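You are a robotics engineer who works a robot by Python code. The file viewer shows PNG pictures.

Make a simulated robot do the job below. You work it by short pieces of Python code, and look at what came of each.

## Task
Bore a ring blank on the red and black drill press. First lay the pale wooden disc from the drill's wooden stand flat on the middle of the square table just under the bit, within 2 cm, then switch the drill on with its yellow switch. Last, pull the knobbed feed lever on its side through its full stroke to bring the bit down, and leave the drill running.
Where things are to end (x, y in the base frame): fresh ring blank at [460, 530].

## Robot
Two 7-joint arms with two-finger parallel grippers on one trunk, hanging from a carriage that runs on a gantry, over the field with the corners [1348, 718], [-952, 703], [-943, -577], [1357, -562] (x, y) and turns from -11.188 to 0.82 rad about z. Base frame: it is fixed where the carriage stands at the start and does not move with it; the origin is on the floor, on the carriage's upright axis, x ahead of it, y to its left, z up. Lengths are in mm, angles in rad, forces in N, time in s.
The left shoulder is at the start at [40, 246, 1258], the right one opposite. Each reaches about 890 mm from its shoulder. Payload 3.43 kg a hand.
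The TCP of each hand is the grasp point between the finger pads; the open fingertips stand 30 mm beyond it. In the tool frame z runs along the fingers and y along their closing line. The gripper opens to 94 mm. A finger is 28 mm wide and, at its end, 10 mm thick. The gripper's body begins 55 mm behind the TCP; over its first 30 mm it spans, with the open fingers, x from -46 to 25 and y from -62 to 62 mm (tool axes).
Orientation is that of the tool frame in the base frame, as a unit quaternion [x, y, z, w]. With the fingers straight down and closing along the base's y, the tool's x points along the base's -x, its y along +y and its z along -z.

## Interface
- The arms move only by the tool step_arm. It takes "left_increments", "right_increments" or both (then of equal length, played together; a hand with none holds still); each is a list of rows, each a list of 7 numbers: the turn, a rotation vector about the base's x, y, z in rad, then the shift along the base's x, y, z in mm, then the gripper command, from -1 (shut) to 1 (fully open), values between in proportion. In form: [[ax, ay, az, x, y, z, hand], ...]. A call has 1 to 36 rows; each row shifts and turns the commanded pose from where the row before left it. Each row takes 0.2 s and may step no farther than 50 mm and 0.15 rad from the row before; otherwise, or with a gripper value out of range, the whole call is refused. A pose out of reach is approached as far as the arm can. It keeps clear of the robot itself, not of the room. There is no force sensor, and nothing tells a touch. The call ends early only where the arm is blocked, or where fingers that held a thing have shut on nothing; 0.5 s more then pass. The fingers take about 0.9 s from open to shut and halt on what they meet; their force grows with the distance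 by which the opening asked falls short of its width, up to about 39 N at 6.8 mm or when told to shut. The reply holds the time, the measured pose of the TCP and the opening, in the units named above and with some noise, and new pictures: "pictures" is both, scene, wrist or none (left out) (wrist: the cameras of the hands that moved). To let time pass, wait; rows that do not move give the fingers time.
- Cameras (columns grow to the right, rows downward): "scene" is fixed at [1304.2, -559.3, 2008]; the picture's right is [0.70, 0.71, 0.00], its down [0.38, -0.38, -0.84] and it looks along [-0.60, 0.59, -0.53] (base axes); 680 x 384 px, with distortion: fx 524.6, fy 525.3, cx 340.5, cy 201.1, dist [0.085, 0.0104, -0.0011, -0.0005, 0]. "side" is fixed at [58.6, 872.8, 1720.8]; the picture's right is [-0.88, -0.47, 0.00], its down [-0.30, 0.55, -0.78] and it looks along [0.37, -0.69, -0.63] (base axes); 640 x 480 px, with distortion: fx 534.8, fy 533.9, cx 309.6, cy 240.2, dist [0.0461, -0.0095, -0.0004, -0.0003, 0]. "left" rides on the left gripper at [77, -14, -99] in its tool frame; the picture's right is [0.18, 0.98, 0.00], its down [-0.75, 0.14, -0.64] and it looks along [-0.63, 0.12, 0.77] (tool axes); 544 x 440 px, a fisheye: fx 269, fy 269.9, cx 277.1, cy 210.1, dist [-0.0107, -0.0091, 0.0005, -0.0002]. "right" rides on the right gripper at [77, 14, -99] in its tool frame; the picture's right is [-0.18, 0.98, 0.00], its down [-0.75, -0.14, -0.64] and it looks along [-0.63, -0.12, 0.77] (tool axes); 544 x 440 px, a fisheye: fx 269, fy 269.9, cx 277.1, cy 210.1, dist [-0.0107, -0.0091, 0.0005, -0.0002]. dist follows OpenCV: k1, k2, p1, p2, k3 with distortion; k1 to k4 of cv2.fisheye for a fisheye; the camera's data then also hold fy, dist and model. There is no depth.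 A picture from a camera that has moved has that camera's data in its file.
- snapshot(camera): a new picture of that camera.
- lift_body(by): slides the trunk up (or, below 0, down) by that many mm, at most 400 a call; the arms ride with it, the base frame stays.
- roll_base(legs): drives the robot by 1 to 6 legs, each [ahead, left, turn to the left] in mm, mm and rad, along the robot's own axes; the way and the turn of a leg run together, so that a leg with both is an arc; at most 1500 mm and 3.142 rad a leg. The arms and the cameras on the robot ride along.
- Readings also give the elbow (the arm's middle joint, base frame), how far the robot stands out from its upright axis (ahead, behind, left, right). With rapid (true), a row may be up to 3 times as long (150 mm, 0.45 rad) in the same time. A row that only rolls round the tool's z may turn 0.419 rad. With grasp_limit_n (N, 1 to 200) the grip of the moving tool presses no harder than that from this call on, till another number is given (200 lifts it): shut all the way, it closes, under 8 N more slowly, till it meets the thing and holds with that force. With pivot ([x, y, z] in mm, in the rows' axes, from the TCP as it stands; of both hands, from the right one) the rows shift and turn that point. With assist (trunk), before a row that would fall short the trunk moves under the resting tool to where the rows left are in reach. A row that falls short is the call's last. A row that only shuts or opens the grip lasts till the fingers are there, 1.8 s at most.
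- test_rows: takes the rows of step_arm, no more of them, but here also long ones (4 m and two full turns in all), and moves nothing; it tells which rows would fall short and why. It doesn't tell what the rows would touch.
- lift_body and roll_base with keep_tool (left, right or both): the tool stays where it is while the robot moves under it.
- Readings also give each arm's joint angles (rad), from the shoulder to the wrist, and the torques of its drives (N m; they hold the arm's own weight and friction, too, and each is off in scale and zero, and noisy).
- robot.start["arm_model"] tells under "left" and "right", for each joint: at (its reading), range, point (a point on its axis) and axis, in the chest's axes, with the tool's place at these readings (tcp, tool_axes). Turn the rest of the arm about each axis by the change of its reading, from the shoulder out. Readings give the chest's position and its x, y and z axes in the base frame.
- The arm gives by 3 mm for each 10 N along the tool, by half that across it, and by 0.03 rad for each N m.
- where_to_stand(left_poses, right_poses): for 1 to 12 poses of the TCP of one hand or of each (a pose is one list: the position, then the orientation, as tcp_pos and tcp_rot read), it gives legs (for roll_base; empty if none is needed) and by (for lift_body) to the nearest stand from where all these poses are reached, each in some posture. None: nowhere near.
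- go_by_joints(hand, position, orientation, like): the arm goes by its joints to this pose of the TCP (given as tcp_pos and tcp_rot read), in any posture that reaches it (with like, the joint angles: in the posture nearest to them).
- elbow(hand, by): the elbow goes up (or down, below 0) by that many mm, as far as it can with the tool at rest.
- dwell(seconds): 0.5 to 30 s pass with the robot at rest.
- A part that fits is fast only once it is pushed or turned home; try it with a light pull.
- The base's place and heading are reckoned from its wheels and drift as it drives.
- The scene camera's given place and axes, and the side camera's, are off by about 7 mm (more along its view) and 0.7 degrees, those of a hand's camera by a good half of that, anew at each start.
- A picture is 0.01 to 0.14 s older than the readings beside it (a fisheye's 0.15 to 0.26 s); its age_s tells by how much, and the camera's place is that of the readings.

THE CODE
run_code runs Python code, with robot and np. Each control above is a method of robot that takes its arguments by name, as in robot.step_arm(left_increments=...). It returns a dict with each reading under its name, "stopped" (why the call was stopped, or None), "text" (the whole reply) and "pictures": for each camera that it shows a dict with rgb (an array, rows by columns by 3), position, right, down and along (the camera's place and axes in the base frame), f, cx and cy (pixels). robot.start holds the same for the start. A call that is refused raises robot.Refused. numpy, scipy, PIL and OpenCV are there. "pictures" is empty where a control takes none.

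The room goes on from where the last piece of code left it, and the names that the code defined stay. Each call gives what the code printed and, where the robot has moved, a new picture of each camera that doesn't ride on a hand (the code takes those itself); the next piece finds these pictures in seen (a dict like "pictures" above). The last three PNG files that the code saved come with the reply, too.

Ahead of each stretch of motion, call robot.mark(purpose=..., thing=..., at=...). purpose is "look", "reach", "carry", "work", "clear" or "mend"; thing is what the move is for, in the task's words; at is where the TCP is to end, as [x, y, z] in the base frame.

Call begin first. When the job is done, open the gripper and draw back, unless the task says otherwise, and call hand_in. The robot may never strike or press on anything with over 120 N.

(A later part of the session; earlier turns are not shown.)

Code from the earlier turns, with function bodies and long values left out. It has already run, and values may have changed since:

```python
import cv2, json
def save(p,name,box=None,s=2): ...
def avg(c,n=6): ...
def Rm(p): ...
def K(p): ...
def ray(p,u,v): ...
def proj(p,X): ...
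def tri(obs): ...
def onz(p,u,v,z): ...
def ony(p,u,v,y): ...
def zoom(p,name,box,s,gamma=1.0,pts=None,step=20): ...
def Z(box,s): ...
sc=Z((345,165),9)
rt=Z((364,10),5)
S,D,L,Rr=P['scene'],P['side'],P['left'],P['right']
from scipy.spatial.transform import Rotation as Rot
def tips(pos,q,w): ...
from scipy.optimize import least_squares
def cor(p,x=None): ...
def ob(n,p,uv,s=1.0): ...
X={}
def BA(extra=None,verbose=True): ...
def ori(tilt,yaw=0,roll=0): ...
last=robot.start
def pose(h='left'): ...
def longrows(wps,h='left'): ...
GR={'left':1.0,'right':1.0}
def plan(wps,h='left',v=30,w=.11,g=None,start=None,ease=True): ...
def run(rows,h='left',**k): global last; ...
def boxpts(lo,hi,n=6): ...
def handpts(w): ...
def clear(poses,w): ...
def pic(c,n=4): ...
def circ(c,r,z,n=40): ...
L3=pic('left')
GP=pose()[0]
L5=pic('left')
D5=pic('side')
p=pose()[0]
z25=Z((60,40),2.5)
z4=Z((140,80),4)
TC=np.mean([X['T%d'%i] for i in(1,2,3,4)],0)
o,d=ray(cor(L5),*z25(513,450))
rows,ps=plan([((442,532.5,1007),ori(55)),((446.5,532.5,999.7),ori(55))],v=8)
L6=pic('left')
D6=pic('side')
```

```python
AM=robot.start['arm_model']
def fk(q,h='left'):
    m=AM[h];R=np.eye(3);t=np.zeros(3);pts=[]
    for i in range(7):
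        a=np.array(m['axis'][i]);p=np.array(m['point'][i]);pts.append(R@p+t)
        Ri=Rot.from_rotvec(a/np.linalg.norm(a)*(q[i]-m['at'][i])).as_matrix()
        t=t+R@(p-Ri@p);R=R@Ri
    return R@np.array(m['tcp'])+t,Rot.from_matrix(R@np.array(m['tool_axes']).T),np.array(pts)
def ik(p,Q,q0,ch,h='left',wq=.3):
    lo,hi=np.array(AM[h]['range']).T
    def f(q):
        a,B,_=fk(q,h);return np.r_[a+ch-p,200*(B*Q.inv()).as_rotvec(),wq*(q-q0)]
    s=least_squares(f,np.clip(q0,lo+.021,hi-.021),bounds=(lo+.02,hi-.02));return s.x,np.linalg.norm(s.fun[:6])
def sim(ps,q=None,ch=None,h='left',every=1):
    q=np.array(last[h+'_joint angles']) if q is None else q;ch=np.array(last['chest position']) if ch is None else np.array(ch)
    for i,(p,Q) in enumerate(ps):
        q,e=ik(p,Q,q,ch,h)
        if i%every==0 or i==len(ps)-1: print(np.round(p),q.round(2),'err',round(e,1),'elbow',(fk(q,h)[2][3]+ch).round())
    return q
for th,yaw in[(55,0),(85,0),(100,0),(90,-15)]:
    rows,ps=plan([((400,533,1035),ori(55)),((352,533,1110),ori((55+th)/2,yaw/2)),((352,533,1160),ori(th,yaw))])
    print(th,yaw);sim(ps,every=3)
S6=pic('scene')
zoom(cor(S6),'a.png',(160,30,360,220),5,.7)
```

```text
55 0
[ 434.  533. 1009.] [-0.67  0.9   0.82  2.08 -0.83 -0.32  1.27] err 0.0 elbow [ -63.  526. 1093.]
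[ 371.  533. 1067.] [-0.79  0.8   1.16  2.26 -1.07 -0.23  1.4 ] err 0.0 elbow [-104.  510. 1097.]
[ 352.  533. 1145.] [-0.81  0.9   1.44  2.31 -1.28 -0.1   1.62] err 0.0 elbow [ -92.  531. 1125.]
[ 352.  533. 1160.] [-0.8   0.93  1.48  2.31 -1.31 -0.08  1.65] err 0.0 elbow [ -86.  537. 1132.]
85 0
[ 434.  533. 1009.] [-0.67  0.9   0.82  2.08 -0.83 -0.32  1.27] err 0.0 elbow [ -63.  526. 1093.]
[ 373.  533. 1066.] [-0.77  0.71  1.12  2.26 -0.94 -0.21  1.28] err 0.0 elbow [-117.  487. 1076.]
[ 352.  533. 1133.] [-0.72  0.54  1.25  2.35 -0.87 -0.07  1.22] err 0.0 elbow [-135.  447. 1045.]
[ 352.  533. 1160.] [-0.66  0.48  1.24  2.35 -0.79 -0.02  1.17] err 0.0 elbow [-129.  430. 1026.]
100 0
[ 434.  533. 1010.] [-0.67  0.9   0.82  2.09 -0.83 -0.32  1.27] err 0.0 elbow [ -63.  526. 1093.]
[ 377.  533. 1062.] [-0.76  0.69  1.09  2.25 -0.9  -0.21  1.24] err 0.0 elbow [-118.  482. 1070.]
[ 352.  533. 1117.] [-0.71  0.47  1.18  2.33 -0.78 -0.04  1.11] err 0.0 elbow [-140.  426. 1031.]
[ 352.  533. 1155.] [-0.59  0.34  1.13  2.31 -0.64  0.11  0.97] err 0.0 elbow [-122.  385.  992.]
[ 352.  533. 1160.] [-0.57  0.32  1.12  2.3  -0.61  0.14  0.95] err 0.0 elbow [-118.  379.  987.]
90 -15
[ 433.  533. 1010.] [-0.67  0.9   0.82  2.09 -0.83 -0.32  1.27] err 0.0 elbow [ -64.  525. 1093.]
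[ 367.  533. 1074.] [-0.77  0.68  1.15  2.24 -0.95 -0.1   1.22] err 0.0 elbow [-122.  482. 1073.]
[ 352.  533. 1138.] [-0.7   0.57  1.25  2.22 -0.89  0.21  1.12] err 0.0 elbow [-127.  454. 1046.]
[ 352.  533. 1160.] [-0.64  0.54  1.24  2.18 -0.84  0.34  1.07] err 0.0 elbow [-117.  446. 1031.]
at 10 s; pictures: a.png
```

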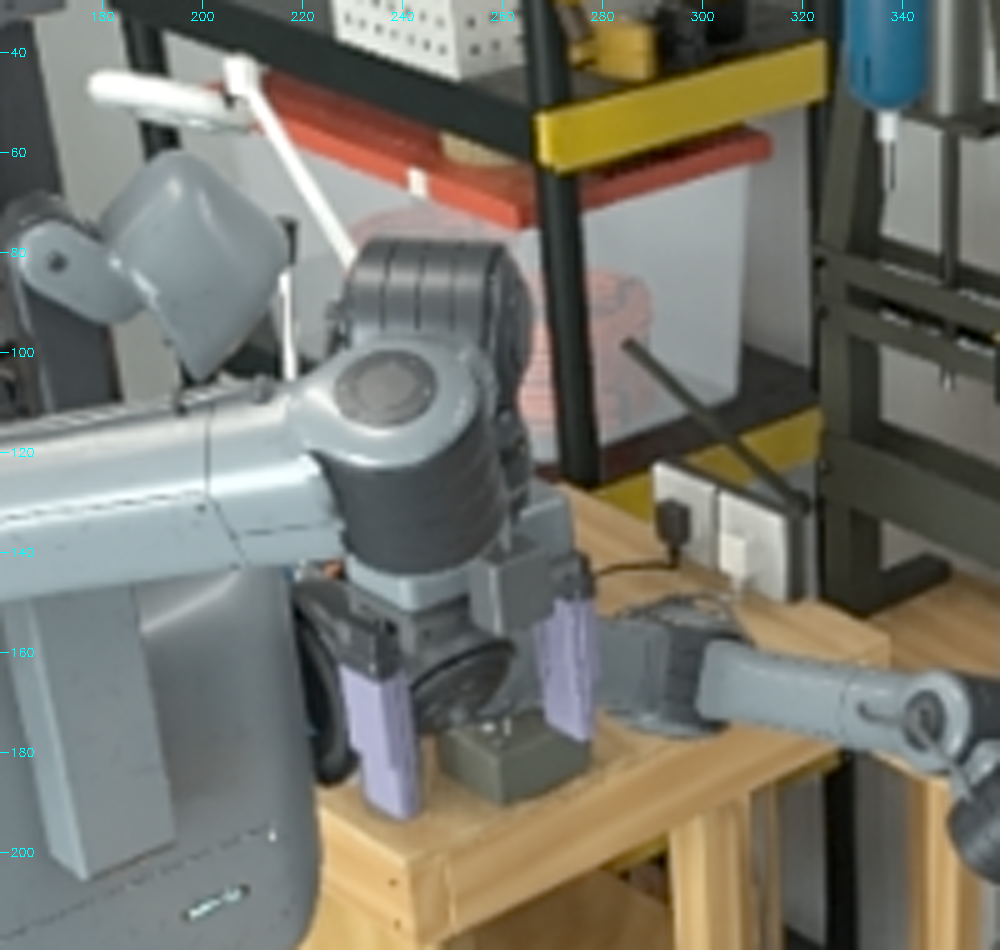

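```python
HUB=np.array([507.3,466.5,1206.7]);RK=74.5;A0=163.2
def levpose(a,depth=15,yk=450.5):
    u=np.array([np.cos(np.radians(a)),0,np.sin(np.radians(a))]);z=np.array([0,1.,0])
    p=HUB+RK*u;p[1]=yk-depth
    return p,Rot.from_matrix(np.c_[u,np.cross(z,u),z])
ch0=np.array(last['chest position'])
for ch in [(60,-230,1258),(130,-300,1258)]:
    print('==',ch)
    q=np.array(last['left_joint angles'])
    for s in np.linspace(0,1,8): q,e=ik(np.array([395,533,1040]),ori(55),q,ch0+(np.array(ch)-ch0)*s)
    print(q.round(2),e)
    rows,ps=plan([((350,520,1100),ori(75,20)),((345,510,1160),ori(90,40)),((340,440,1215),ori(90,60,20)),levpose(A0,70),levpose(A0)],start=(np.array([395,533,1040.]),ori(55)))
    q=sim(ps,q,ch,every=4)
    sim([levpose(a) for a in np.arange(A0,A0+200,10)],q,ch,every=4)
```

```text
== (60, -230, 1258)
[-0.84  1.01  1.25  1.41 -1.07  0.2   0.88] 0.00018477218900911328
[ 388.  532. 1046.] [-0.83  0.95  1.27  1.47 -1.05  0.17  0.9 ] err 0.0 elbow [ -22.  309. 1135.]
[ 350.  520. 1099.] [-0.7   0.61  1.37  1.84 -0.85 -0.05  1.01] err 0.0 elbow [ -63.  236. 1056.]
[ 345.  511. 1158.] [-0.52  0.43  1.29  2.1  -0.5  -0.39  0.9 ] err 0.0 elbow [-40. 184. 997.]
[ 340.  449. 1211.] [-0.5   0.43  1.09  2.41 -0.05 -0.95  0.38] err 0.0 elbow [-29. 182. 990.]
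[ 352.  419. 1220.] [-0.08  0.58  0.51  2.44  1.45 -1.1  -1.44] err 0.0 elbow [106. 215. 982.]
[ 386.  398. 1225.] [ 0.45  0.19  0.41  2.37  1.45 -0.71 -2.37] err 0.0 elbow [270.  94. 974.]
[ 422.  385. 1228.] [ 0.53  0.14  0.29  2.21  1.45 -0.42 -2.68] err 0.0 elbow [295.  72. 985.]
[ 436.  384. 1228.] [ 0.53  0.16  0.24  2.09  1.44 -0.25 -2.91] err 0.0 elbow [295.  76. 986.]
[ 436.  436. 1228.] [ 0.53  0.24  0.34  1.99  1.36 -0.35 -2.82] err 0.0 elbow [292. 106. 991.]
[ 436.  436. 1228.] [ 0.53  0.24  0.34  1.99  1.36 -0.35 -2.82] err 0.0 elbow [292. 106. 991.]
[ 439.  436. 1177.] [ 0.44  0.14  0.41  1.97  1.25 -0.28 -1.99] err 0.0 elbow [269.  75. 969.]
[ 474.  436. 1140.] [ 0.48  0.04  0.46  1.83  1.13 -0.16 -1.19] err 0.0 elbow [281.  44. 971.]
[ 524.  436. 1134.] [ 0.63 -0.04  0.54  1.66  1.03 -0.01 -0.47] err 0.0 elbow [321.  21. 999.]
[ 567.  436. 1162.] [ 0.82 -0.09  0.64  1.53  0.93  0.12  0.14] err 0.0 elbow [ 364.    4. 1044.]
[ 581.  436. 1198.] [ 0.94 -0.13  0.72  1.51  0.86  0.17  0.56] err 0.0 elbow [ 388.   -8. 1078.]
== (130, -300, 1258)
[-1.02  1.1   1.36  1.06 -1.14  0.44  0.66] 0.0004871342660821611
[ 388.  532. 1046.] [-1.    1.03  1.39  1.13 -1.12  0.4   0.69] err 0.0 elbow [  50.  253. 1174.]
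[ 350.  520. 1099.] [-0.78  0.68  1.52  1.55 -0.95  0.16  0.88] err 0.0 elbow [  -2.  182. 1083.]
[ 345.  511. 1158.] [-0.57  0.47  1.49  1.88 -0.65 -0.17  0.9 ] err 0.0 elbow [  17.  129. 1015.]
[ 340.  449. 1211.] [-0.59  0.41  1.43  2.26 -0.45 -0.7   0.69] err 0.0 elbow [   8.  109. 1007.]
[ 352.  419. 1220.] [-0.69  0.49  1.31  2.38 -0.23 -1.05  0.31] err 0.0 elbow [  -4.  133. 1033.]
[ 386.  398. 1225.] [-1.13  0.83  1.37  2.38 -0.31 -1.42  0.47] err 0.0 elbow [ -15.  216. 1164.]
[ 422.  385. 1228.] [-1.06  1.05  1.25  2.31 -0.36 -1.73  0.19] err 0.0 elbow [  51.  255. 1180.]
[ 436.  384. 1228.] [-1.08  1.19  1.2   2.22 -0.44 -1.9  -0.02] err 0.0 elbow [  89.  272. 1201.]
[ 436.  436. 1228.] [-1.13  1.19  1.29  2.09 -0.6  -1.76  0.12] err 0.0 elbow [  86.  272. 1209.]
[ 436.  436. 1228.] [-1.13  1.19  1.29  2.09 -0.6  -1.76  0.12] err 0.0 elbow [  86.  272. 1209.]
[ 439.  436. 1177.] [-1.13  1.22  1.16  2.05 -0.73 -1.78  1.07] err 0.0 elbow [  95.  274. 1209.]
[ 474.  436. 1140.] [-1.13  1.35  1.    1.94 -0.59 -1.79  1.8 ] err 0.0 elbow [ 133.  283. 1222.]
[ 524.  436. 1134.] [-1.13  1.51  0.87  1.81 -0.2  -1.77  2.26] err 0.0 elbow [ 182.  286. 1241.]
[ 567.  436. 1162.] [-1.13  1.64  0.81  1.71  0.26 -1.76  2.57] err 0.0 elbow [ 222.  282. 1258.]
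[ 581.  436. 1198.] [-1.07  1.68  0.79  1.67  0.41 -1.77  2.9 ] err 0.0 elbow [ 232.  281. 1267.]
at 10 s; pictures: none, as the robot has not moved
```

```python
def tob(p,Q,b):
    B=Rot.from_euler('z',b[2],degrees=True);return B.inv().apply(np.array(p)-[b[0],b[1],1258]),B.inv()*Q
def simb(ps,q,b,every=4):
    B=Rot.from_euler('z',b[2],degrees=True)
    for i,(p,Q) in enumerate(ps):
        q,e=ik(*tob(p,Q,b),q,np.zeros(3))
        if i%every==0 or i==len(ps)-1: print(np.round(p),q.round(2),'err',round(e,1),'elbow',(B.apply(fk(q)[2][3])+[b[0],b[1],1258]).round())
    return q
for b in [(230,-290,35),(300,-270,45)]:
    print('==',b)
    q=np.array(last['left_joint angles'])
    for s in np.linspace(0,1,8): q,e=ik(*tob([395,533,1040],ori(55),np.array(b)*s),q,np.zeros(3))
    print(q.round(2),e)
    rows,ps=plan([((350,520,1100),ori(75,20)),((345,510,1160),ori(90,40)),((340,440,1215),ori(90,60,20)),levpose(A0,70),levpose(A0)],start=(np.array([395,533,1040.]),ori(55)))
    q=simb(ps,q,b)
    simb([levpose(a) for a in np.arange(A0,A0+200,10)],q,b)
print((ori(90,90).inv()*levpose(A0)[1]).as_rotvec(degrees=True))
Sc=cor(S);print(onz(Sc,45,378,0),onz(Sc,22,262,800))
```

```text
== (230, -290, 35)
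[-1.13  1.89  0.64  1.16 -0.12  0.75  1.45] 0.0008371498682496886
[ 388.  532. 1046.] [-1.09  1.83  0.64  1.22 -0.13  0.7   1.44] err 0.0 elbow [  23.  259. 1285.]
[ 350.  520. 1099.] [-0.93  1.45  0.75  1.57 -0.12  0.33  1.4 ] err 0.0 elbow [ -74.  211. 1228.]
[ 345.  511. 1158.] [-0.88  1.31  0.72  1.84  0.14 -0.15  1.37] err 0.0 elbow [ -99.  187. 1198.]
[ 340.  449. 1211.] [-0.9   1.27  0.84  2.19  0.13 -0.75  1.02] err 0.0 elbow [-108.  177. 1193.]
[ 352.  419. 1220.] [-0.9   1.39  0.87  2.29  0.02 -1.12  0.79] err 0.0 elbow [ -85.  202. 1219.]
[ 386.  398. 1225.] [-0.55  2.34  0.41  2.2  -1.45 -1.06  2.51] err 0.0 elbow [ 112.  214. 1452.]
[ 422.  385. 1228.] [-0.6   2.55  0.42  2.1  -1.45 -0.88  2.23] err 25.7 elbow [ 172.  189. 1479.]
[ 436.  384. 1228.] [-0.65  2.55  0.45  2.03 -1.45 -0.88  1.83] err 52.0 elbow [ 179.  193. 1471.]
[ 436.  436. 1228.] [-0.75  2.55  0.46  1.86 -1.45 -0.93  1.8 ] err 29.3 elbow [ 196.  205. 1451.]
[ 436.  436. 1228.] [-0.75  2.55  0.46  1.86 -1.45 -0.93  1.8 ] err 29.3 elbow [ 196.  205. 1451.]
[ 439.  436. 1177.] [-0.87  2.55  0.47  1.82 -1.45 -0.99  2.56] err 33.6 elbow [ 215.  218. 1422.]
[ 474.  436. 1140.] [-1.13  2.41  0.82  1.69 -1.45 -1.19  2.98] err 42.2 elbow [ 206.  251. 1352.]
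[ 524.  436. 1134.] [-1.13  2.29  0.75  1.76 -0.66 -1.4   2.98] err 63.7 elbow [ 170.  261. 1339.]
[ 567.  436. 1162.] [-1.13  2.33  0.64  1.75  0.13 -1.54  2.98] err 74.5 elbow [ 179.  260. 1340.]
[ 581.  436. 1198.] [-1.13  2.42  0.58  1.72  0.71 -1.7   2.98] err 76.1 elbow [ 208.  251. 1348.]
== (300, -270, 45)
[-1.13  2.06  0.5   1.18  0.12  0.78  1.59] 0.0023785890256831175
[ 388.  532. 1046.] [-1.09  2.01  0.49  1.23  0.12  0.74  1.59] err 0.0 elbow [  49.  252. 1306.]
[ 350.  520. 1099.] [-0.83  1.63  0.5   1.58  0.06  0.39  1.5 ] err 0.0 elbow [ -52.  203. 1262.]
[ 345.  511. 1158.] [-0.77  1.45  0.54  1.85  0.21 -0.09  1.42] err 0.0 elbow [ -84.  173. 1222.]
[ 340.  449. 1211.] [-0.78  1.34  0.7   2.21  0.11 -0.68  1.05] err 0.0 elbow [ -99.  152. 1200.]
[ 352.  419. 1220.] [-0.77  1.46  0.73  2.32 -0.   -1.05  0.84] err 0.0 elbow [ -82.  176. 1230.]
[ 386.  398. 1225.] [-0.68  2.22  0.67  2.26 -1.45 -1.15  2.33] err 0.0 elbow [  84.  226. 1415.]
[ 422.  385. 1228.] [-0.63  2.55  0.55  2.18 -1.45 -0.93  2.2 ] err 26.2 elbow [ 166.  194. 1475.]
[ 436.  384. 1228.] [-0.67  2.55  0.58  2.12 -1.45 -0.95  1.8 ] err 53.1 elbow [ 172.  199. 1469.]
[ 436.  436. 1228.] [-0.78  2.55  0.6   1.95 -1.45 -1.01  1.75] err 31.0 elbow [ 187.  214. 1447.]
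[ 436.  436. 1228.] [-0.78  2.55  0.6   1.95 -1.45 -1.01  1.75] err 31.0 elbow [ 187.  214. 1447.]
[ 439.  436. 1177.] [-0.91  2.55  0.61  1.91 -1.45 -1.09  2.5 ] err 35.9 elbow [ 203.  229. 1416.]
[ 474.  436. 1140.] [-1.13  2.48  0.85  1.8  -1.42 -1.23  2.98] err 43.3 elbow [ 205.  253. 1359.]
[ 524.  436. 1134.] [-1.13  2.55  0.41  1.87  0.95 -1.77  1.77] err 53.5 elbow [ 220.  252. 1354.]
[ 567.  436. 1162.] [-1.13  2.55  0.51  1.82  0.76 -1.71  2.55] err 69.3 elbow [ 222.  251. 1356.]
[ 581.  436. 1198.] [-1.13  2.55  0.59  1.79  0.84 -1.73  2.91] err 68.8 elbow [ 224.  250. 1358.]
[-1.47694616e-14  0.00000000e+00  1.06800000e+02]
[-861.  -347.3    0. ] [-594.5 -301.5  800. ]
at 10 s; pictures: none, as the robot has not moved
```

```python
GR['left']=.45
rows,ps=plan([((425,533,1022),ori(55)),((395,530,1045),ori(58,8)),((375,524,1072),ori(62,22))],v=26,start=(np.array([446.5,532.5,999.7]),ori(55)))
print(len(rows),clear(ps,68));q=sim(ps,every=2)
for s in np.linspace(0,1,8): q,e=ik(*ps[-1],q,ch0+np.array([140,-310,0])*s)
print(q.round(2),e)
robot.mark(purpose='clear',thing='pale wooden disc',at=[375,524,1072])
run([[0,0,0,0,0,1.5,-1],[0,0,0,0,0,0,.45]]+rows)
L7=pic('left');D7=pic('side');S7=pic('scene')
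zoom(cor(L7),'a.png',(100,0,460,280),3,.7,circ(TC,23.5,985))
zoom(cor(D7),'b.png',(100,270,320,480),5,.7,circ(TC,23.5,985))
```

```text
6 {'table': 10, 'base': 161, 'stand': 182, 'chuck': 21, 'bit': 31, 'head': 41, 'cover': 117}
[ 438.  533. 1009.] [-0.66  0.91  0.81  2.08 -0.82 -0.33  1.28] err 0.0 elbow [ -59.  528. 1094.]
[ 397.  530. 1043.] [-0.73  0.79  0.97  2.26 -0.89 -0.43  1.38] err 0.0 elbow [ -95.  504. 1081.]
[ 377.  525. 1067.] [-0.74  0.72  1.    2.41 -0.87 -0.67  1.51] err 0.0 elbow [-109.  489. 1071.]
[ 375.  524. 1072.] [-0.74  0.72  0.99  2.44 -0.86 -0.74  1.55] err 0.0 elbow [-107.  489. 1070.]
[-0.91  0.8   1.47  1.5  -0.96  0.06  1.  ] 0.0002226266602251895
stopped None | t 12.5 pos [372.7, 524.9, 1075.6] rot [-0.164, 0.84, 0.098, 0.508] w 68.5 
 joints [-0.744, 0.709, 1.007, 2.447, -0.864, -0.728, 1.548] elbow [-109.1, 487.2, 1069.3] 
 tq [0.38, 10.56, 6.89, 4.06, 2.22, 0.08, 0.07] chest [-0.4, -0.1, 1256.8]
at 13 s; pictures: scene, side, a.png, b.png
```

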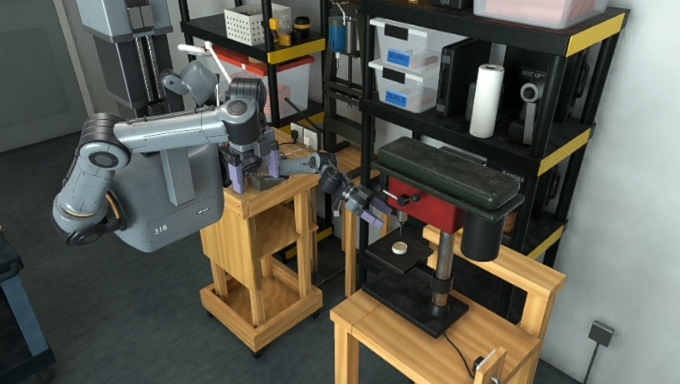

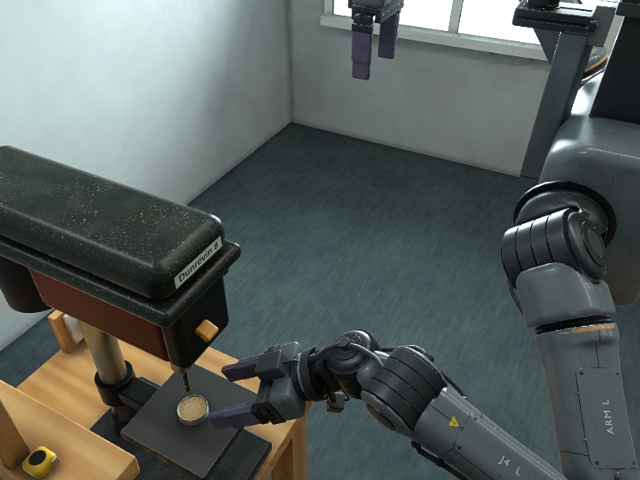

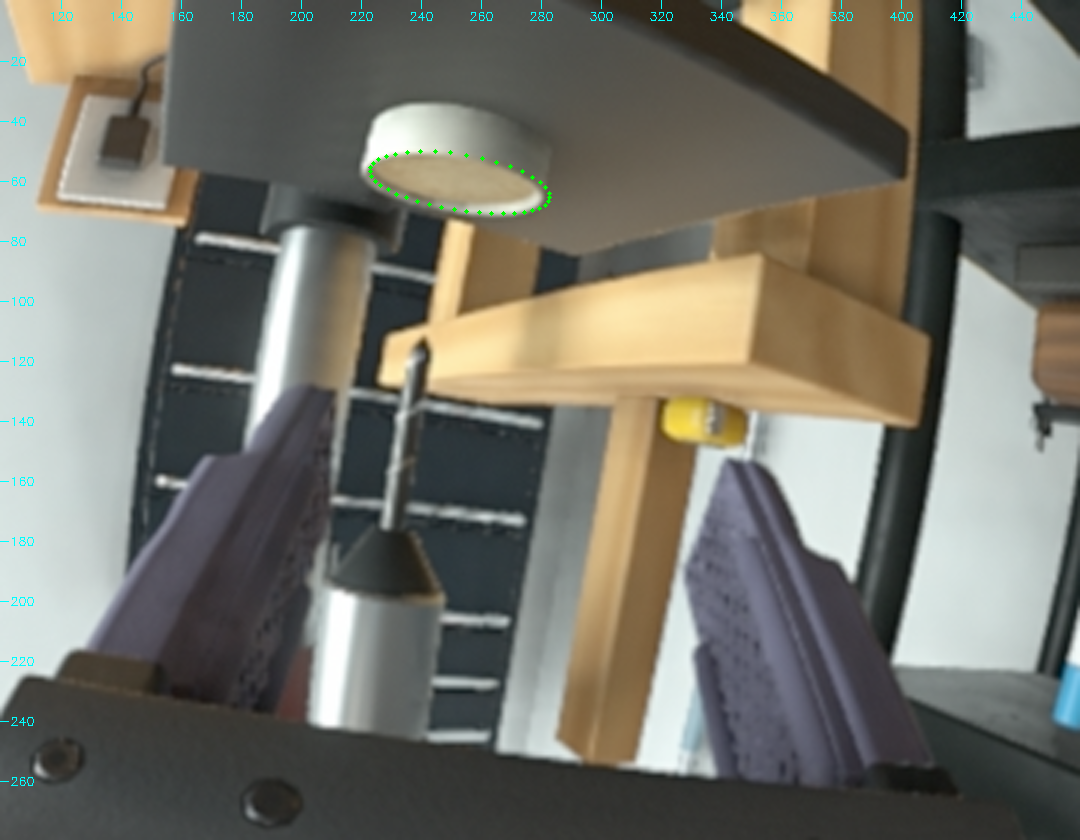

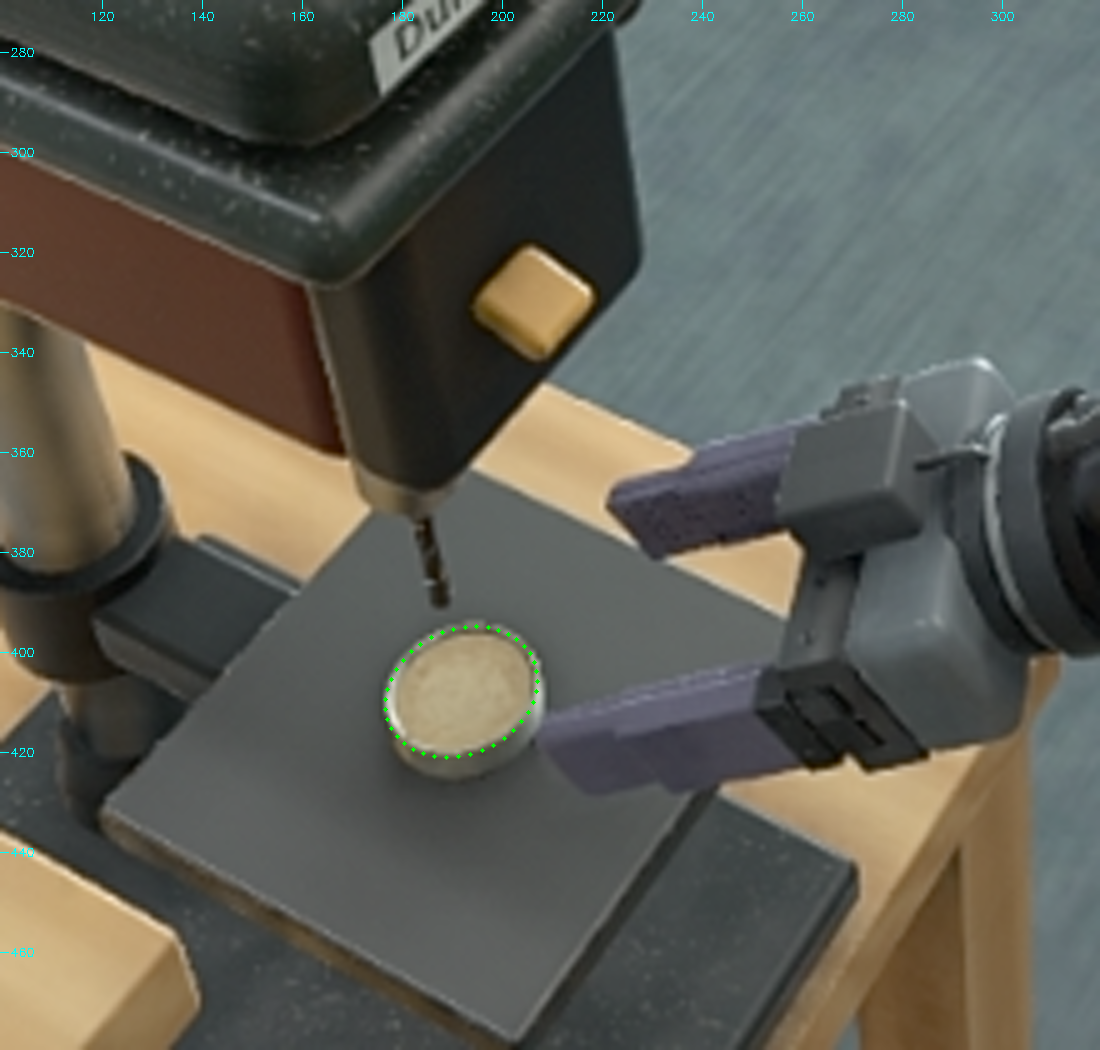

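```python
def levpose(a,depth=15,lean=15,yk=450.5):
    u=np.array([np.cos(np.radians(a)),0,np.sin(np.radians(a))]);y=np.array([0,1.,0]);l=np.radians(lean)
    z=y*np.cos(l)-u*np.sin(l);x=u*np.cos(l)+y*np.sin(l)
    p=HUB+RK*u;p[1]=yk
    return p-depth*z,Rot.from_matrix(np.c_[x,np.cross(z,x),z])
lo,hi=np.array(AM['left']['range']).T
p7,Q7=pose()
import time
def trial(d,lean,show=False):
    ch=ch0+np.array(d);q=np.array(last['left_joint angles']);qs=[];es=[]
    for s in np.linspace(0,1,5): q,e=ik(p7,Q7,q,ch0+np.array(d)*s);qs.append(q);es.append(e)
    rows,ps=plan([((360,508,1150),ori(90,38)),((368,514,1200),ori(90,38)),((350,470,1215),ori(90,48,25)),levpose(A0,70,lean),levpose(A0,15,lean)],v=50,w=.2)
    ps+=[levpose(a,15,lean) for a in np.arange(A0,A0+181,15)]
    for i,(p,Q) in enumerate(ps):
        q,e=ik(p,Q,q,ch);qs.append(q);es.append(e)
        if show and i%3==0: print(p.round(),q.round(2),(fk(q)[2][3]+ch).round())
    qs=np.array(qs);print(d,lean,'margin',np.minimum(qs-lo,hi-qs).min(0).round(2),'travel',np.abs(np.diff(qs,axis=0)).sum().round(1),'err',round(max(es),1))
for d in [(140,-310,0),(140,-400,0),(200,-380,0),(80,-400,0)]:
    for lean in (10,22): trial(d,lean)
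```

```text
(140, -310, 0) 10 margin [0.02 0.77 1.05 0.07 0.02 0.1  0.35] travel 18.3 err 8.1
(140, -310, 0) 22 margin [0.02 0.77 1.01 0.07 0.02 0.74 1.44] travel 21.1 err 0.0
(140, -400, 0) 10 margin [0.02 0.87 1.05 0.07 0.11 0.4  0.02] travel 23.7 err 22.9
(140, -400, 0) 22 margin [0.02 0.95 1.03 0.07 0.12 0.96 1.44] travel 21.0 err 0.0
(200, -380, 0) 10 margin [0.02 0.92 0.93 0.07 0.14 0.73 1.44] travel 20.4 err 0.0
(200, -380, 0) 22 margin [0.02 0.82 0.93 0.07 0.24 1.02 1.44] travel 19.2 err 0.0
(80, -400, 0) 10 margin [0.02 0.76 1.18 0.07 0.41 0.47 0.02] travel 21.9 err 55.0
(80, -400, 0) 22 margin [0.02 0.69 1.12 0.07 0.16 0.36 0.02] travel 21.5 err 78.5
at 13 s; pictures: none, as the robot has not moved
```

```python
trial((200,-380,0),20,True)
for d in [(120,-380,-120),(60,-380,-150)]:
    trial(d,20,True)
```

```text
[ 367.  519. 1082.] [-1.01  0.83  1.55  1.22 -0.91  0.27  0.87] [  66.  138. 1148.]
[ 365.  512. 1183.] [-0.75  0.65  1.61  1.55 -0.65  0.07  0.94] [  68.   96. 1075.]
[ 350.  468. 1215.] [-0.85  0.53  1.62  1.87 -0.52 -0.21  0.65] [  30.   64. 1077.]
[ 365.  422. 1227.] [-1.05  0.52  1.63  2.1  -0.51 -0.52  0.36] [  -2.   63. 1120.]
[ 397.  389. 1234.] [-1.13  0.63  1.58  2.24 -0.49 -0.91 -0.04] [   8.   90. 1149.]
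[ 431.  436. 1230.] [-1.13  0.78  1.44  2.07 -0.22 -0.99 -0.45] [  44.  127. 1161.]
[ 430.  436. 1189.] [-1.05  0.74  1.08  2.03  0.53 -0.81 -0.48] [  46.  115. 1129.]
[ 465.  436. 1139.] [-0.53  0.73  0.6   1.78  1.04 -0.5  -0.22] [ 141.  106. 1037.]
[ 525.  436. 1129.] [ 0.08  0.61  0.39  1.47  1.21 -0.23  0.23] [290.  72. 991.]
[ 575.  436. 1165.] [ 0.58  0.5   0.4   1.23  1.27 -0.09  0.71] [ 424.   40. 1030.]
(200, -380, 0) 20 margin [0.02 0.87 0.93 0.07 0.18 0.97 1.44] travel 19.2 err 0.0
[ 367.  519. 1082.] [-0.96  1.06  1.75  1.21 -1.1   0.05  0.98] [  44.  178. 1063.]
[ 365.  512. 1183.] [-0.71  0.93  1.68  1.54 -0.76 -0.16  1.07] [  40.  156. 1005.]
[ 350.  468. 1215.] [-0.85  0.87  1.75  1.82 -0.71 -0.44  0.82] [   9.  145. 1013.]
[ 365.  422. 1227.] [-1.06  0.94  1.88  1.97 -0.91 -0.7   0.63] [1.00e+00 1.57e+02 1.06e+03]
[ 397.  389. 1234.] [-1.13  1.13  1.92  2.03 -1.23 -1.02  0.45] [  47.  185. 1097.]
[ 431.  436. 1230.] [-1.13  1.19  1.76  1.86 -0.86 -1.11 -0.06] [  68.  192. 1101.]
[ 430.  436. 1189.] [-1.13  1.04  1.4   1.95  0.13 -1.07 -0.2 ] [  30.  174. 1071.]
[ 465.  436. 1139.] [-1.13  1.34  0.86  1.7   1.27 -1.07  0.  ] [ 120.  202. 1097.]
[ 525.  436. 1129.] [ 0.45  1.   -0.2   1.28  1.44 -0.66  0.22] [269. 149. 982.]
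[ 575.  436. 1165.] [ 1.05  0.7  -0.19  0.79  1.44 -0.37  0.81] [ 403.   80. 1033.]
(120, -380, -120) 20 margin [0.02 1.04 0.64 0.07 0.02 0.86 1.44] travel 23.7 err 0.0
[ 367.  519. 1082.] [-0.83  1.21  1.68  1.14 -1.11 -0.06  1.  ] [  30.  194. 1048.]
[ 365.  512. 1183.] [-0.64  1.06  1.58  1.49 -0.72 -0.25  1.09] [ 17. 178. 998.]
[ 350.  468. 1215.] [-0.78  1.03  1.67  1.74 -0.71 -0.55  0.83] [  -6.  173. 1005.]
[ 365.  422. 1227.] [-0.92  1.14  1.8   1.86 -0.98 -0.83  0.62] [   6.  187. 1045.]
[ 397.  389. 1234.] [-1.03  1.34  1.84  1.87 -1.29 -1.11  0.47] [  55.  203. 1090.]
[ 431.  436. 1230.] [-1.13  1.38  1.77  1.69 -0.87 -1.16 -0.06] [  68.  205. 1099.]
[ 430.  436. 1189.] [-1.13  1.23  1.42  1.82  0.06 -1.14 -0.13] [  25.  196. 1068.]
[ 465.  436. 1139.] [-1.13  1.51  0.89  1.56  1.16 -1.17  0.11] [ 112.  206. 1091.]
[ 525.  436. 1129.] [-1.13  1.91  0.58  1.16  1.06 -1.6   1.23] [ 228.  180. 1139.]
[ 575.  436. 1165.] [-1.13  1.97  1.    1.08 -0.19 -1.65  2.83] [ 248.  168. 1158.]
(60, -380, -150) 20 margin [0.02 0.59 0.73 0.07 0.1  0.34 0.02] travel 23.1 err 39.8
at 13 s; pictures: none, as the robot has not moved
```

```python
print('room corner',onz(cor(D),292,123,0),onz(cor(D),520,177,0))
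robot.mark(purpose='reach',thing='yellow switch',at=[370,514,1165])
last=robot.roll_base(legs=[[190,-385,0]],keep_tool='left')
print(last['text'])
L8=pic('left');D8=pic('side')
zoom(cor(L8),'a.png',(100,0,460,280),3,.7,circ(TC,23.5,985))
zoom(cor(D8),'b.png',(100,270,320,480),5,.7,tips(last['left_tcp_pos'],last['left_tcp_rot'],68.5))
```

```text
room corner [ 1834.2 -2098.5     0. ] [  277.3 -2126.2     0. ]
clock: 21.6
left_tcp_pos: [369.7, 528.3, 1074.4]
left_tcp_rot: [-0.162, 0.841, 0.097, 0.507]
left_width: 68.5
left_joint angles: [-1.033, 0.955, 1.541, 1.063, -0.993, 0.295, 0.812]
left_joint torques: [-4.88, 13.95, 9.35, 5.19, 1.77, 0.65, 0.14]
left_elbow: [82.0, 156.4, 1166.1]
right_tcp_pos: [573.3, -325.0, 1417.2]
right_tcp_rot: [0.0, 1.0, 0.0, 0.0]
right_width: 94.1
right_joint angles: [2.566, -0.066, -2.199, 1.093, 1.422, 1.995, -0.86]
right_joint torques: [15.16, 7.44, 6.13, -6.35, 0.1, -0.09, -0.17]
right_elbow: [426.4, -581.2, 1528.1]
trunk travel left (down, up): [-490.0, 291.0]
robot x, y, heading: [189.2, -384.9, 0.003]
stands out: [496.0, 188.0, 963.0, 312.0]
chest position: [184.3, -381.4, 1258.0]
chest axes: [[1.0, -0.0023, -0.0002], [0.0023, 1.0, 0.0001], [0.0002, -0.0001, 1.0]]
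at 22 s; pictures: scene, side, a.png, b.png
```

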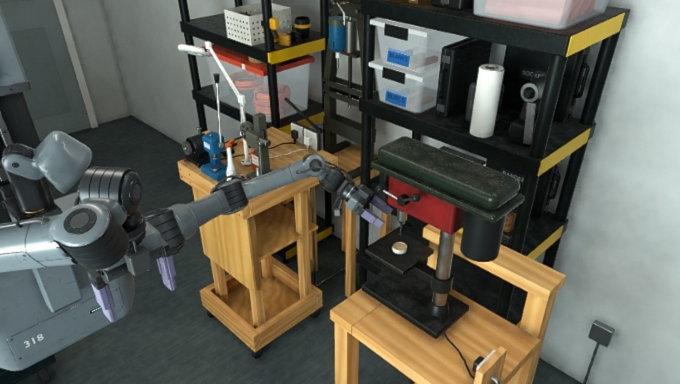

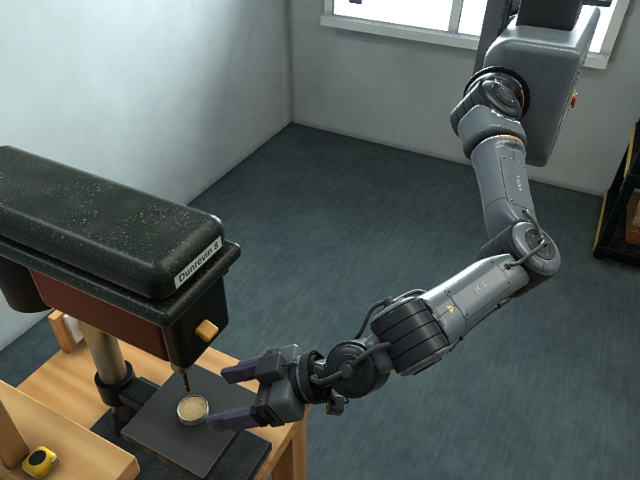

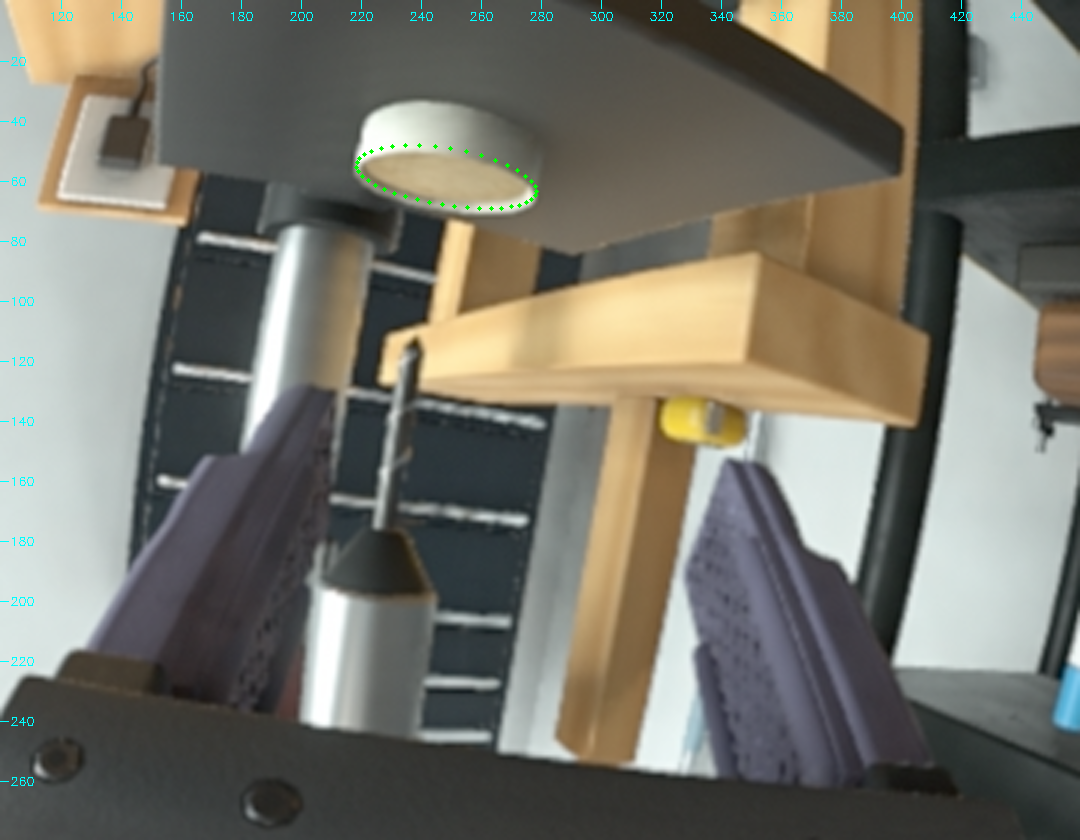

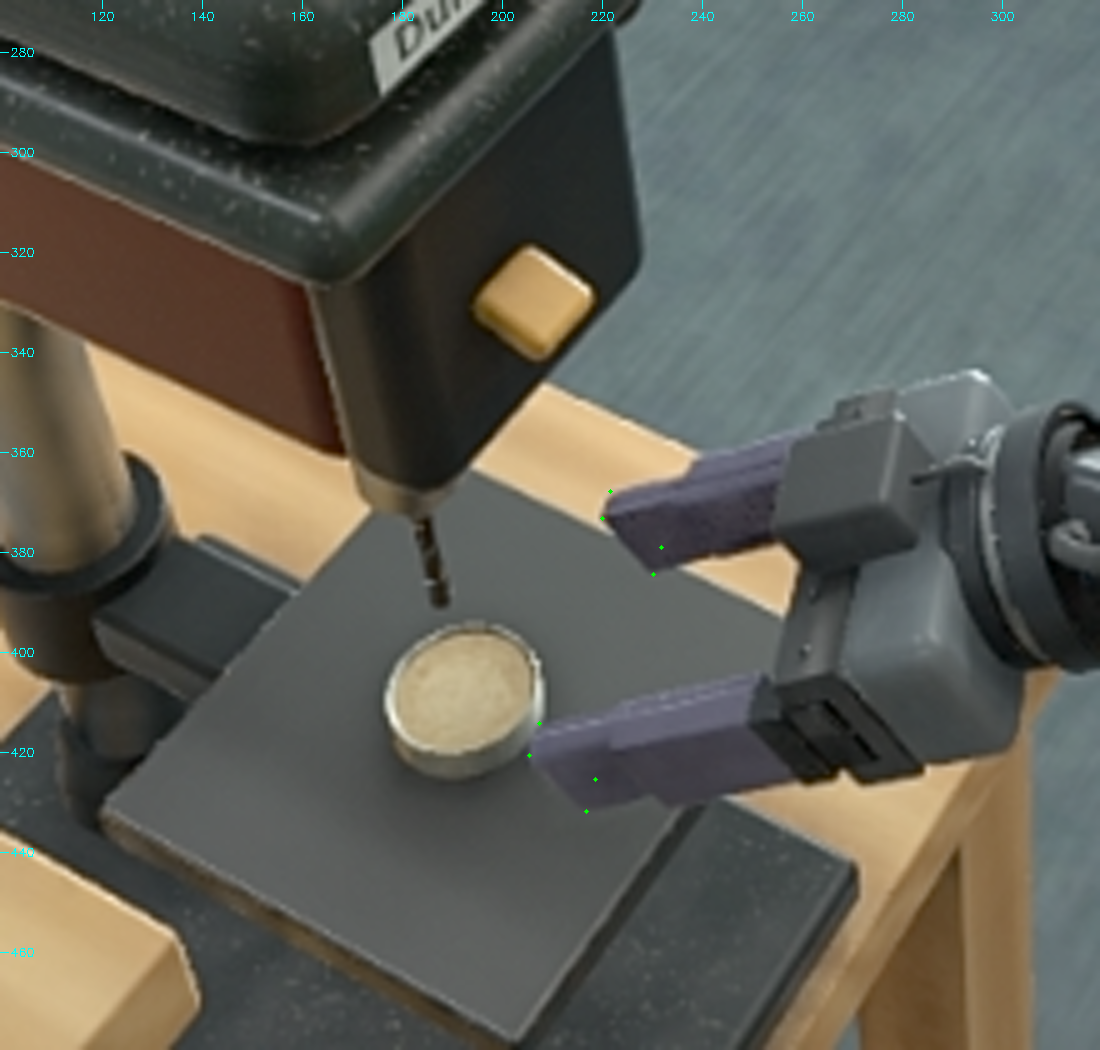

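```python
rows,ps=plan([((352,514,1120),ori(78,31)),((349,503,1156),ori(90,38))],g=-.25)
print(len(rows),clear(ps[:3],68),clear(ps[3:],40));sim(ps,every=3)
run(rows)
L9=pic('left');D9=pic('side');S9=pic('scene')
SW=np.array([[411.1,520,1203.2],[391.3,520,1192.3],[407.9,546,1207.3],[389.2,546,1195.8]])
zoom(cor(L9),'a.png',(60,40,420,300),3,.6,np.r_[SW,[X['k1']]])
zoom(cor(D9),'b.png',(160,280,300,400),8,.7,tips(last['left_tcp_pos'],last['left_tcp_rot'],last['left_width']))
```

```text
7 {'table': 84, 'base': 234, 'stand': 250, 'chuck': 33, 'bit': 54, 'head': 44, 'cover': 105} {'table': 120, 'base': 241, 'stand': 258, 'chuck': 48, 'bit': 79, 'head': 8, 'cover': 85}
[ 366.  526. 1081.] [-1.    0.92  1.55  1.11 -0.97  0.27  0.82] err 0.0 elbow [  72.  153. 1160.]
[ 352.  514. 1121.] [-0.83  0.72  1.59  1.39 -0.83  0.15  0.88] err 0.0 elbow [  51.  111. 1099.]
[ 349.  503. 1156.] [-0.68  0.6   1.58  1.56 -0.67  0.07  0.87] err 0.0 elbow [  60.   83. 1055.]
stopped None | t 23.3 pos [350.8, 502.5, 1157.2] rot [-0.229, 0.669, 0.229, 0.669] w 35.4 
 joints [-0.599, 0.604, 1.625, 1.552, -0.763, 0.03, 0.81] elbow [79.8, 84.5, 1041.0] 
 tq [-4.64, 17.96, 6.98, 7.87, 1.9, 0.7, 0.16] chest [184.5, -381.5, 1257.9]
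at 23 s; pictures: scene, side, a.png, b.png
```

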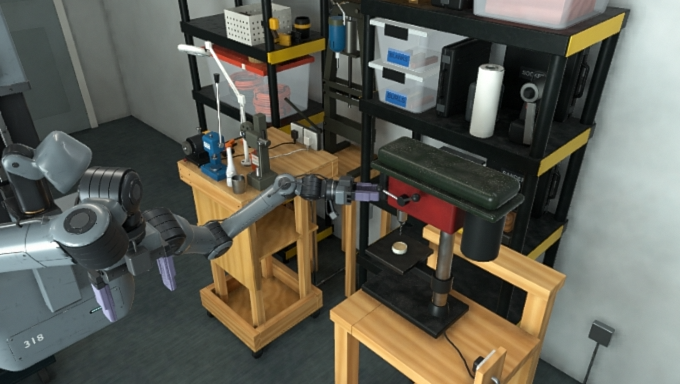

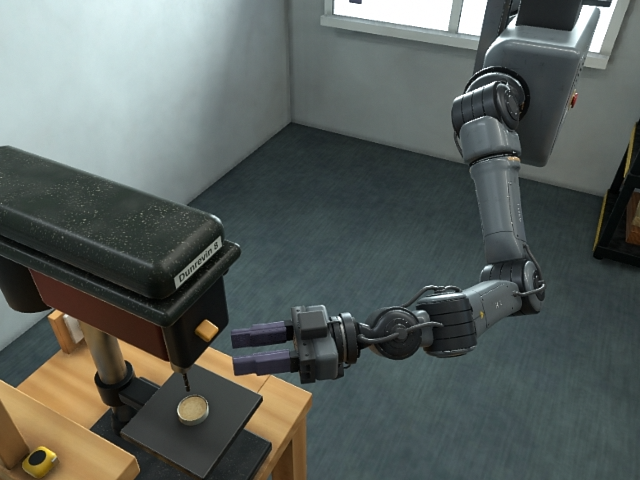

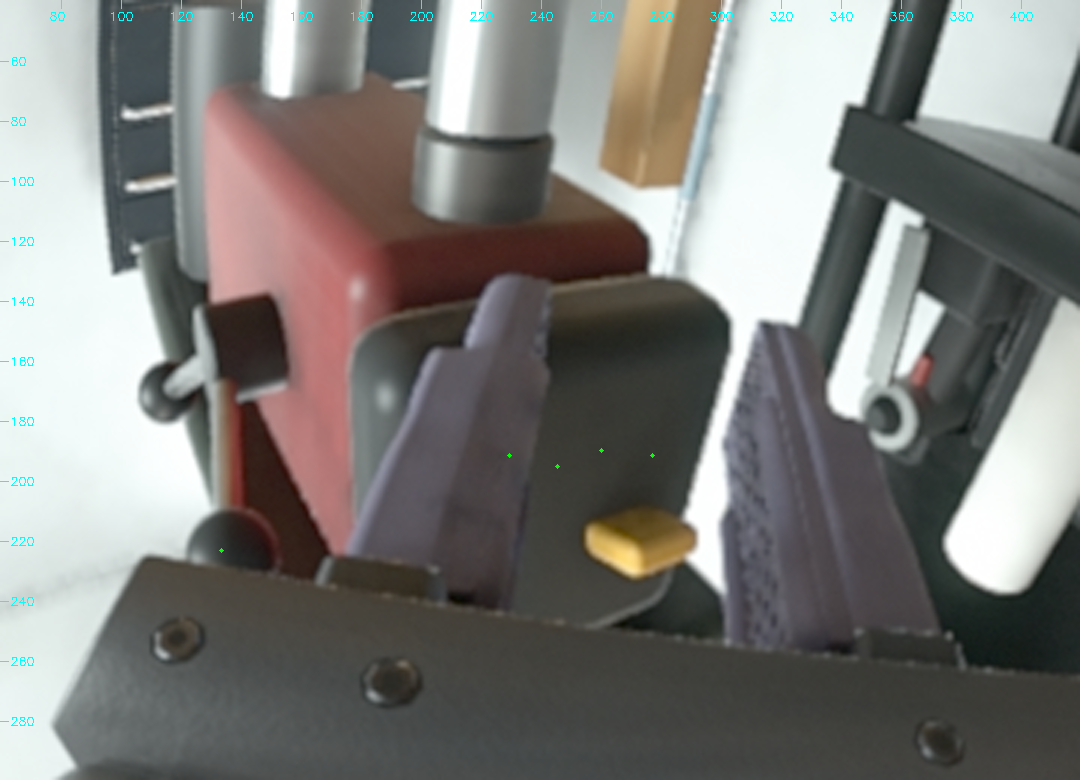

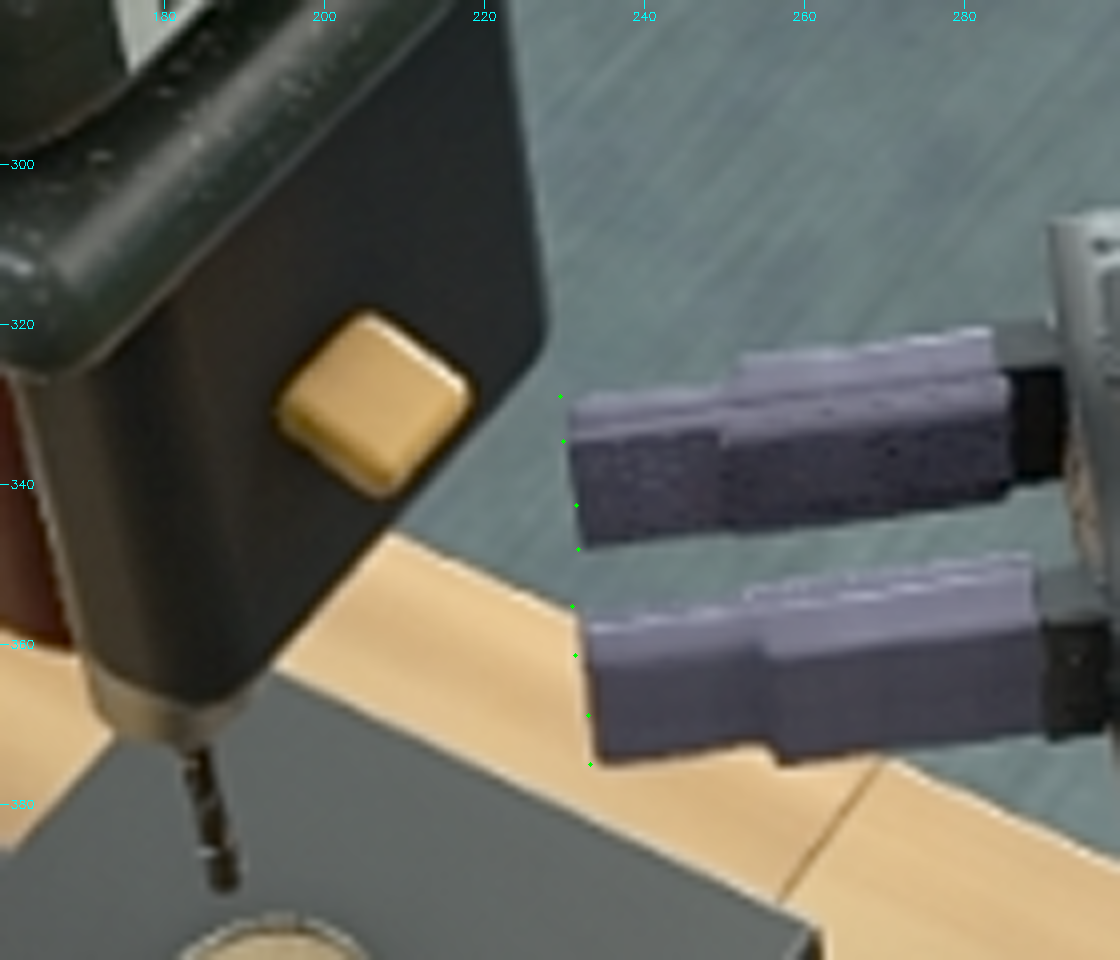

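```python
z9=Z((60,40),3);d8=Z((160,280),8)
print('centre',tri([(cor(L9),*z9(640,541)),(cor(D9),*d8(374,405))]))
print('k1',tri([(cor(L9),*z9(234,550)),(cor(S),*sc(310,212)),(cor(Rr),*rt(828,530))]))
print('k2',tri([(cor(L9),*z9(168,392)),(cor(S),*sc(638,293)),(cor(Rr),*rt(781,908))]))
print('hub',tri([(cor(L9),*z9(207,352)),(cor(S),*sc(508,328)),(cor(Rr),*rt(775,688))]))
def ymask(p,box):
    im=cv2.resize(p['rgb'][box[1]:box[3],box[0]:box[2]].astype(np.float32),None,fx=8,fy=8,interpolation=cv2.INTER_CUBIC)
    m=((im[...,0]-im[...,2])>35).astype(np.uint8)
    n,lab,stt,cen=cv2.connectedComponentsWithStats(m)
    k=1+np.argmin(np.linalg.norm(cen[1:]-np.array(m.shape[::-1])/2,axis=1)+1e4*(stt[1:,4]<2000))
    yy,xx=np.nonzero(lab==k);return np.c_[box[0]+(xx+.5)/8-.5,box[1]+(yy+.5)/8-.5]
dirs=np.c_[np.cos(np.arange(24)*np.pi/12),np.sin(np.arange(24)*np.pi/12)]
def swbox(x,r=2):
    c=boxpts(-(x[3:6]/2-r),x[3:6]/2-r,2);return Rot.from_euler('y',-x[6],degrees=True).apply(c)+x[:3]
def fitsw(views,x0):
    sup=[(cor(p),(ymask(p,b)@dirs.T).max(0)) for p,b in views]
    def f(x): return np.concatenate([(proj(p,swbox(x))@dirs.T).max(0)+2*p['f']/np.linalg.norm(x[:3]-p['position'])-s for p,s in sup])
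    s=least_squares(f,x0);print(s.x.round(1),np.abs(s.fun).max().round(2));return s.x
SWX=fitsw([(L9,(245,200,300,240)),(D9,(185,310,225,345))],np.array([390,548,1220,24,24,10,25.]))
print(swbox(SWX,0).round(1))
zoom(cor(L9),'a.png',(230,180,320,260),10,.6,swbox(SWX,0))
```

```text
centre (array([ 386.3,  546.8, 1220.8]), [1.1, 1.1])
k1 (array([ 435.8,  451.6, 1227.4]), [1.5, 0.8, 1.3])
k2 (array([ 566.5,  452.3, 1254.1]), [2.8, 1.7, 1.4])
hub (array([ 507.1,  464.4, 1209.1]), [1.7, 1.9, 1.3])
[ 386.2  546.2 1221.4   22.6   21.2    7.1   22.4] 3.03
[[ 377.2  535.6 1213.8]
 [ 374.5  535.6 1220.4]
 [ 398.   535.6 1222.5]
 [ 395.3  535.6 1229. ]
 [ 377.2  556.7 1213.8]
 [ 374.5  556.7 1220.4]
 [ 398.   556.7 1222.5]
 [ 395.3  556.7 1229. ]]
at 23 s; pictures: a.png
```

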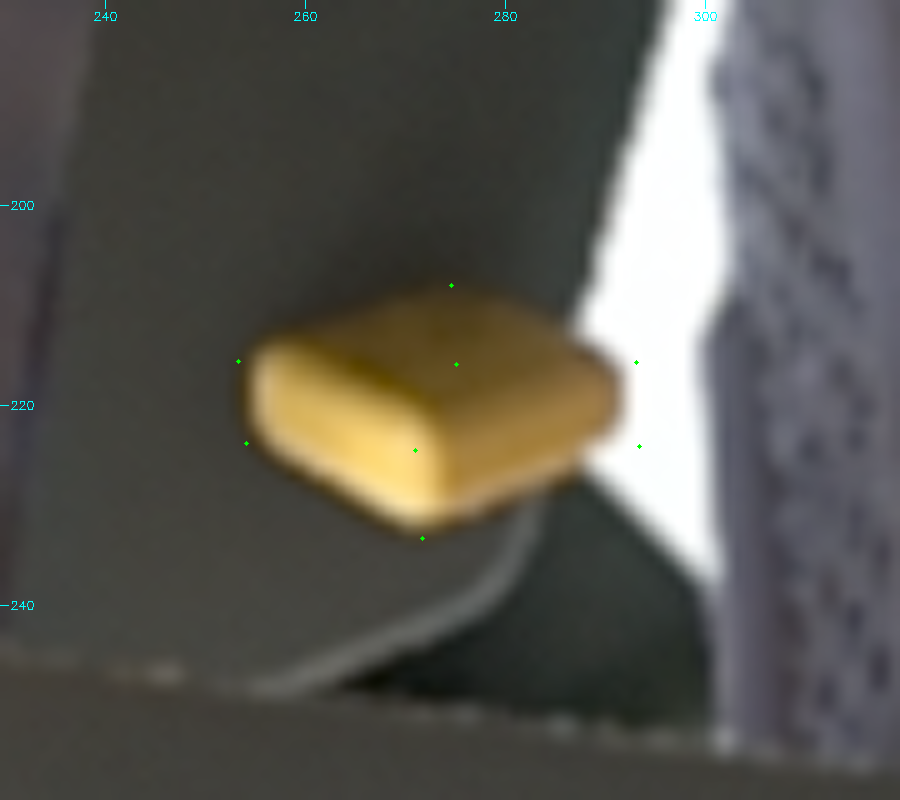

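```python
GR['left']=-1
rows,ps=plan([((352,524,1180),ori(90,38)),((358.5,530.5,1194),ori(90,38))],v=9)
print(len(rows))
robot.mark(purpose='reach',thing='yellow switch',at=[358,530,1194])
run(rows)
D10=pic('side',2)
robot.mark(purpose='work',thing='yellow switch',at=[358,530,1213])
rows,ps=plan([((358.5,530.5,1213),ori(90,38))],v=5)
run(rows)
L11=pic('left');D11=pic('side')
zoom(cor(D10),'a.png',(160,280,300,400),6,.7)
zoom(cor(D11),'b.png',(160,280,300,400),6,.7)
zoom(cor(L11),'c.png',(60,0,420,300),3,.6)
```

```text
7
stopped None | t 25.2 pos [357.8, 530.3, 1192.4] rot [-0.231, 0.668, 0.23, 0.669] w 0.0 
 joints [-0.63, 0.726, 1.656, 1.445, -0.773, 0.024, 0.834] elbow [85.7, 115.5, 1071.0] 
 tq [-3.76, 19.51, 6.47, 7.88, 2.1, 0.6, 0.16] chest [184.5, -381.6, 1257.9]
stopped None | t 26.5 pos [358.3, 529.5, 1210.9] rot [-0.231, 0.67, 0.229, 0.667] w 0.0 
 joints [-0.648, 0.754, 1.689, 1.452, -0.798, 0.003, 0.864] elbow [88.1, 117.0, 1079.5] 
 tq [-3.89, 22.26, 8.44, 8.83, 3.02, 1.25, 0.13] chest [185.3, -380.8, 1257.4]
at 28 s; pictures: scene, side, a.png, b.png, c.png
```

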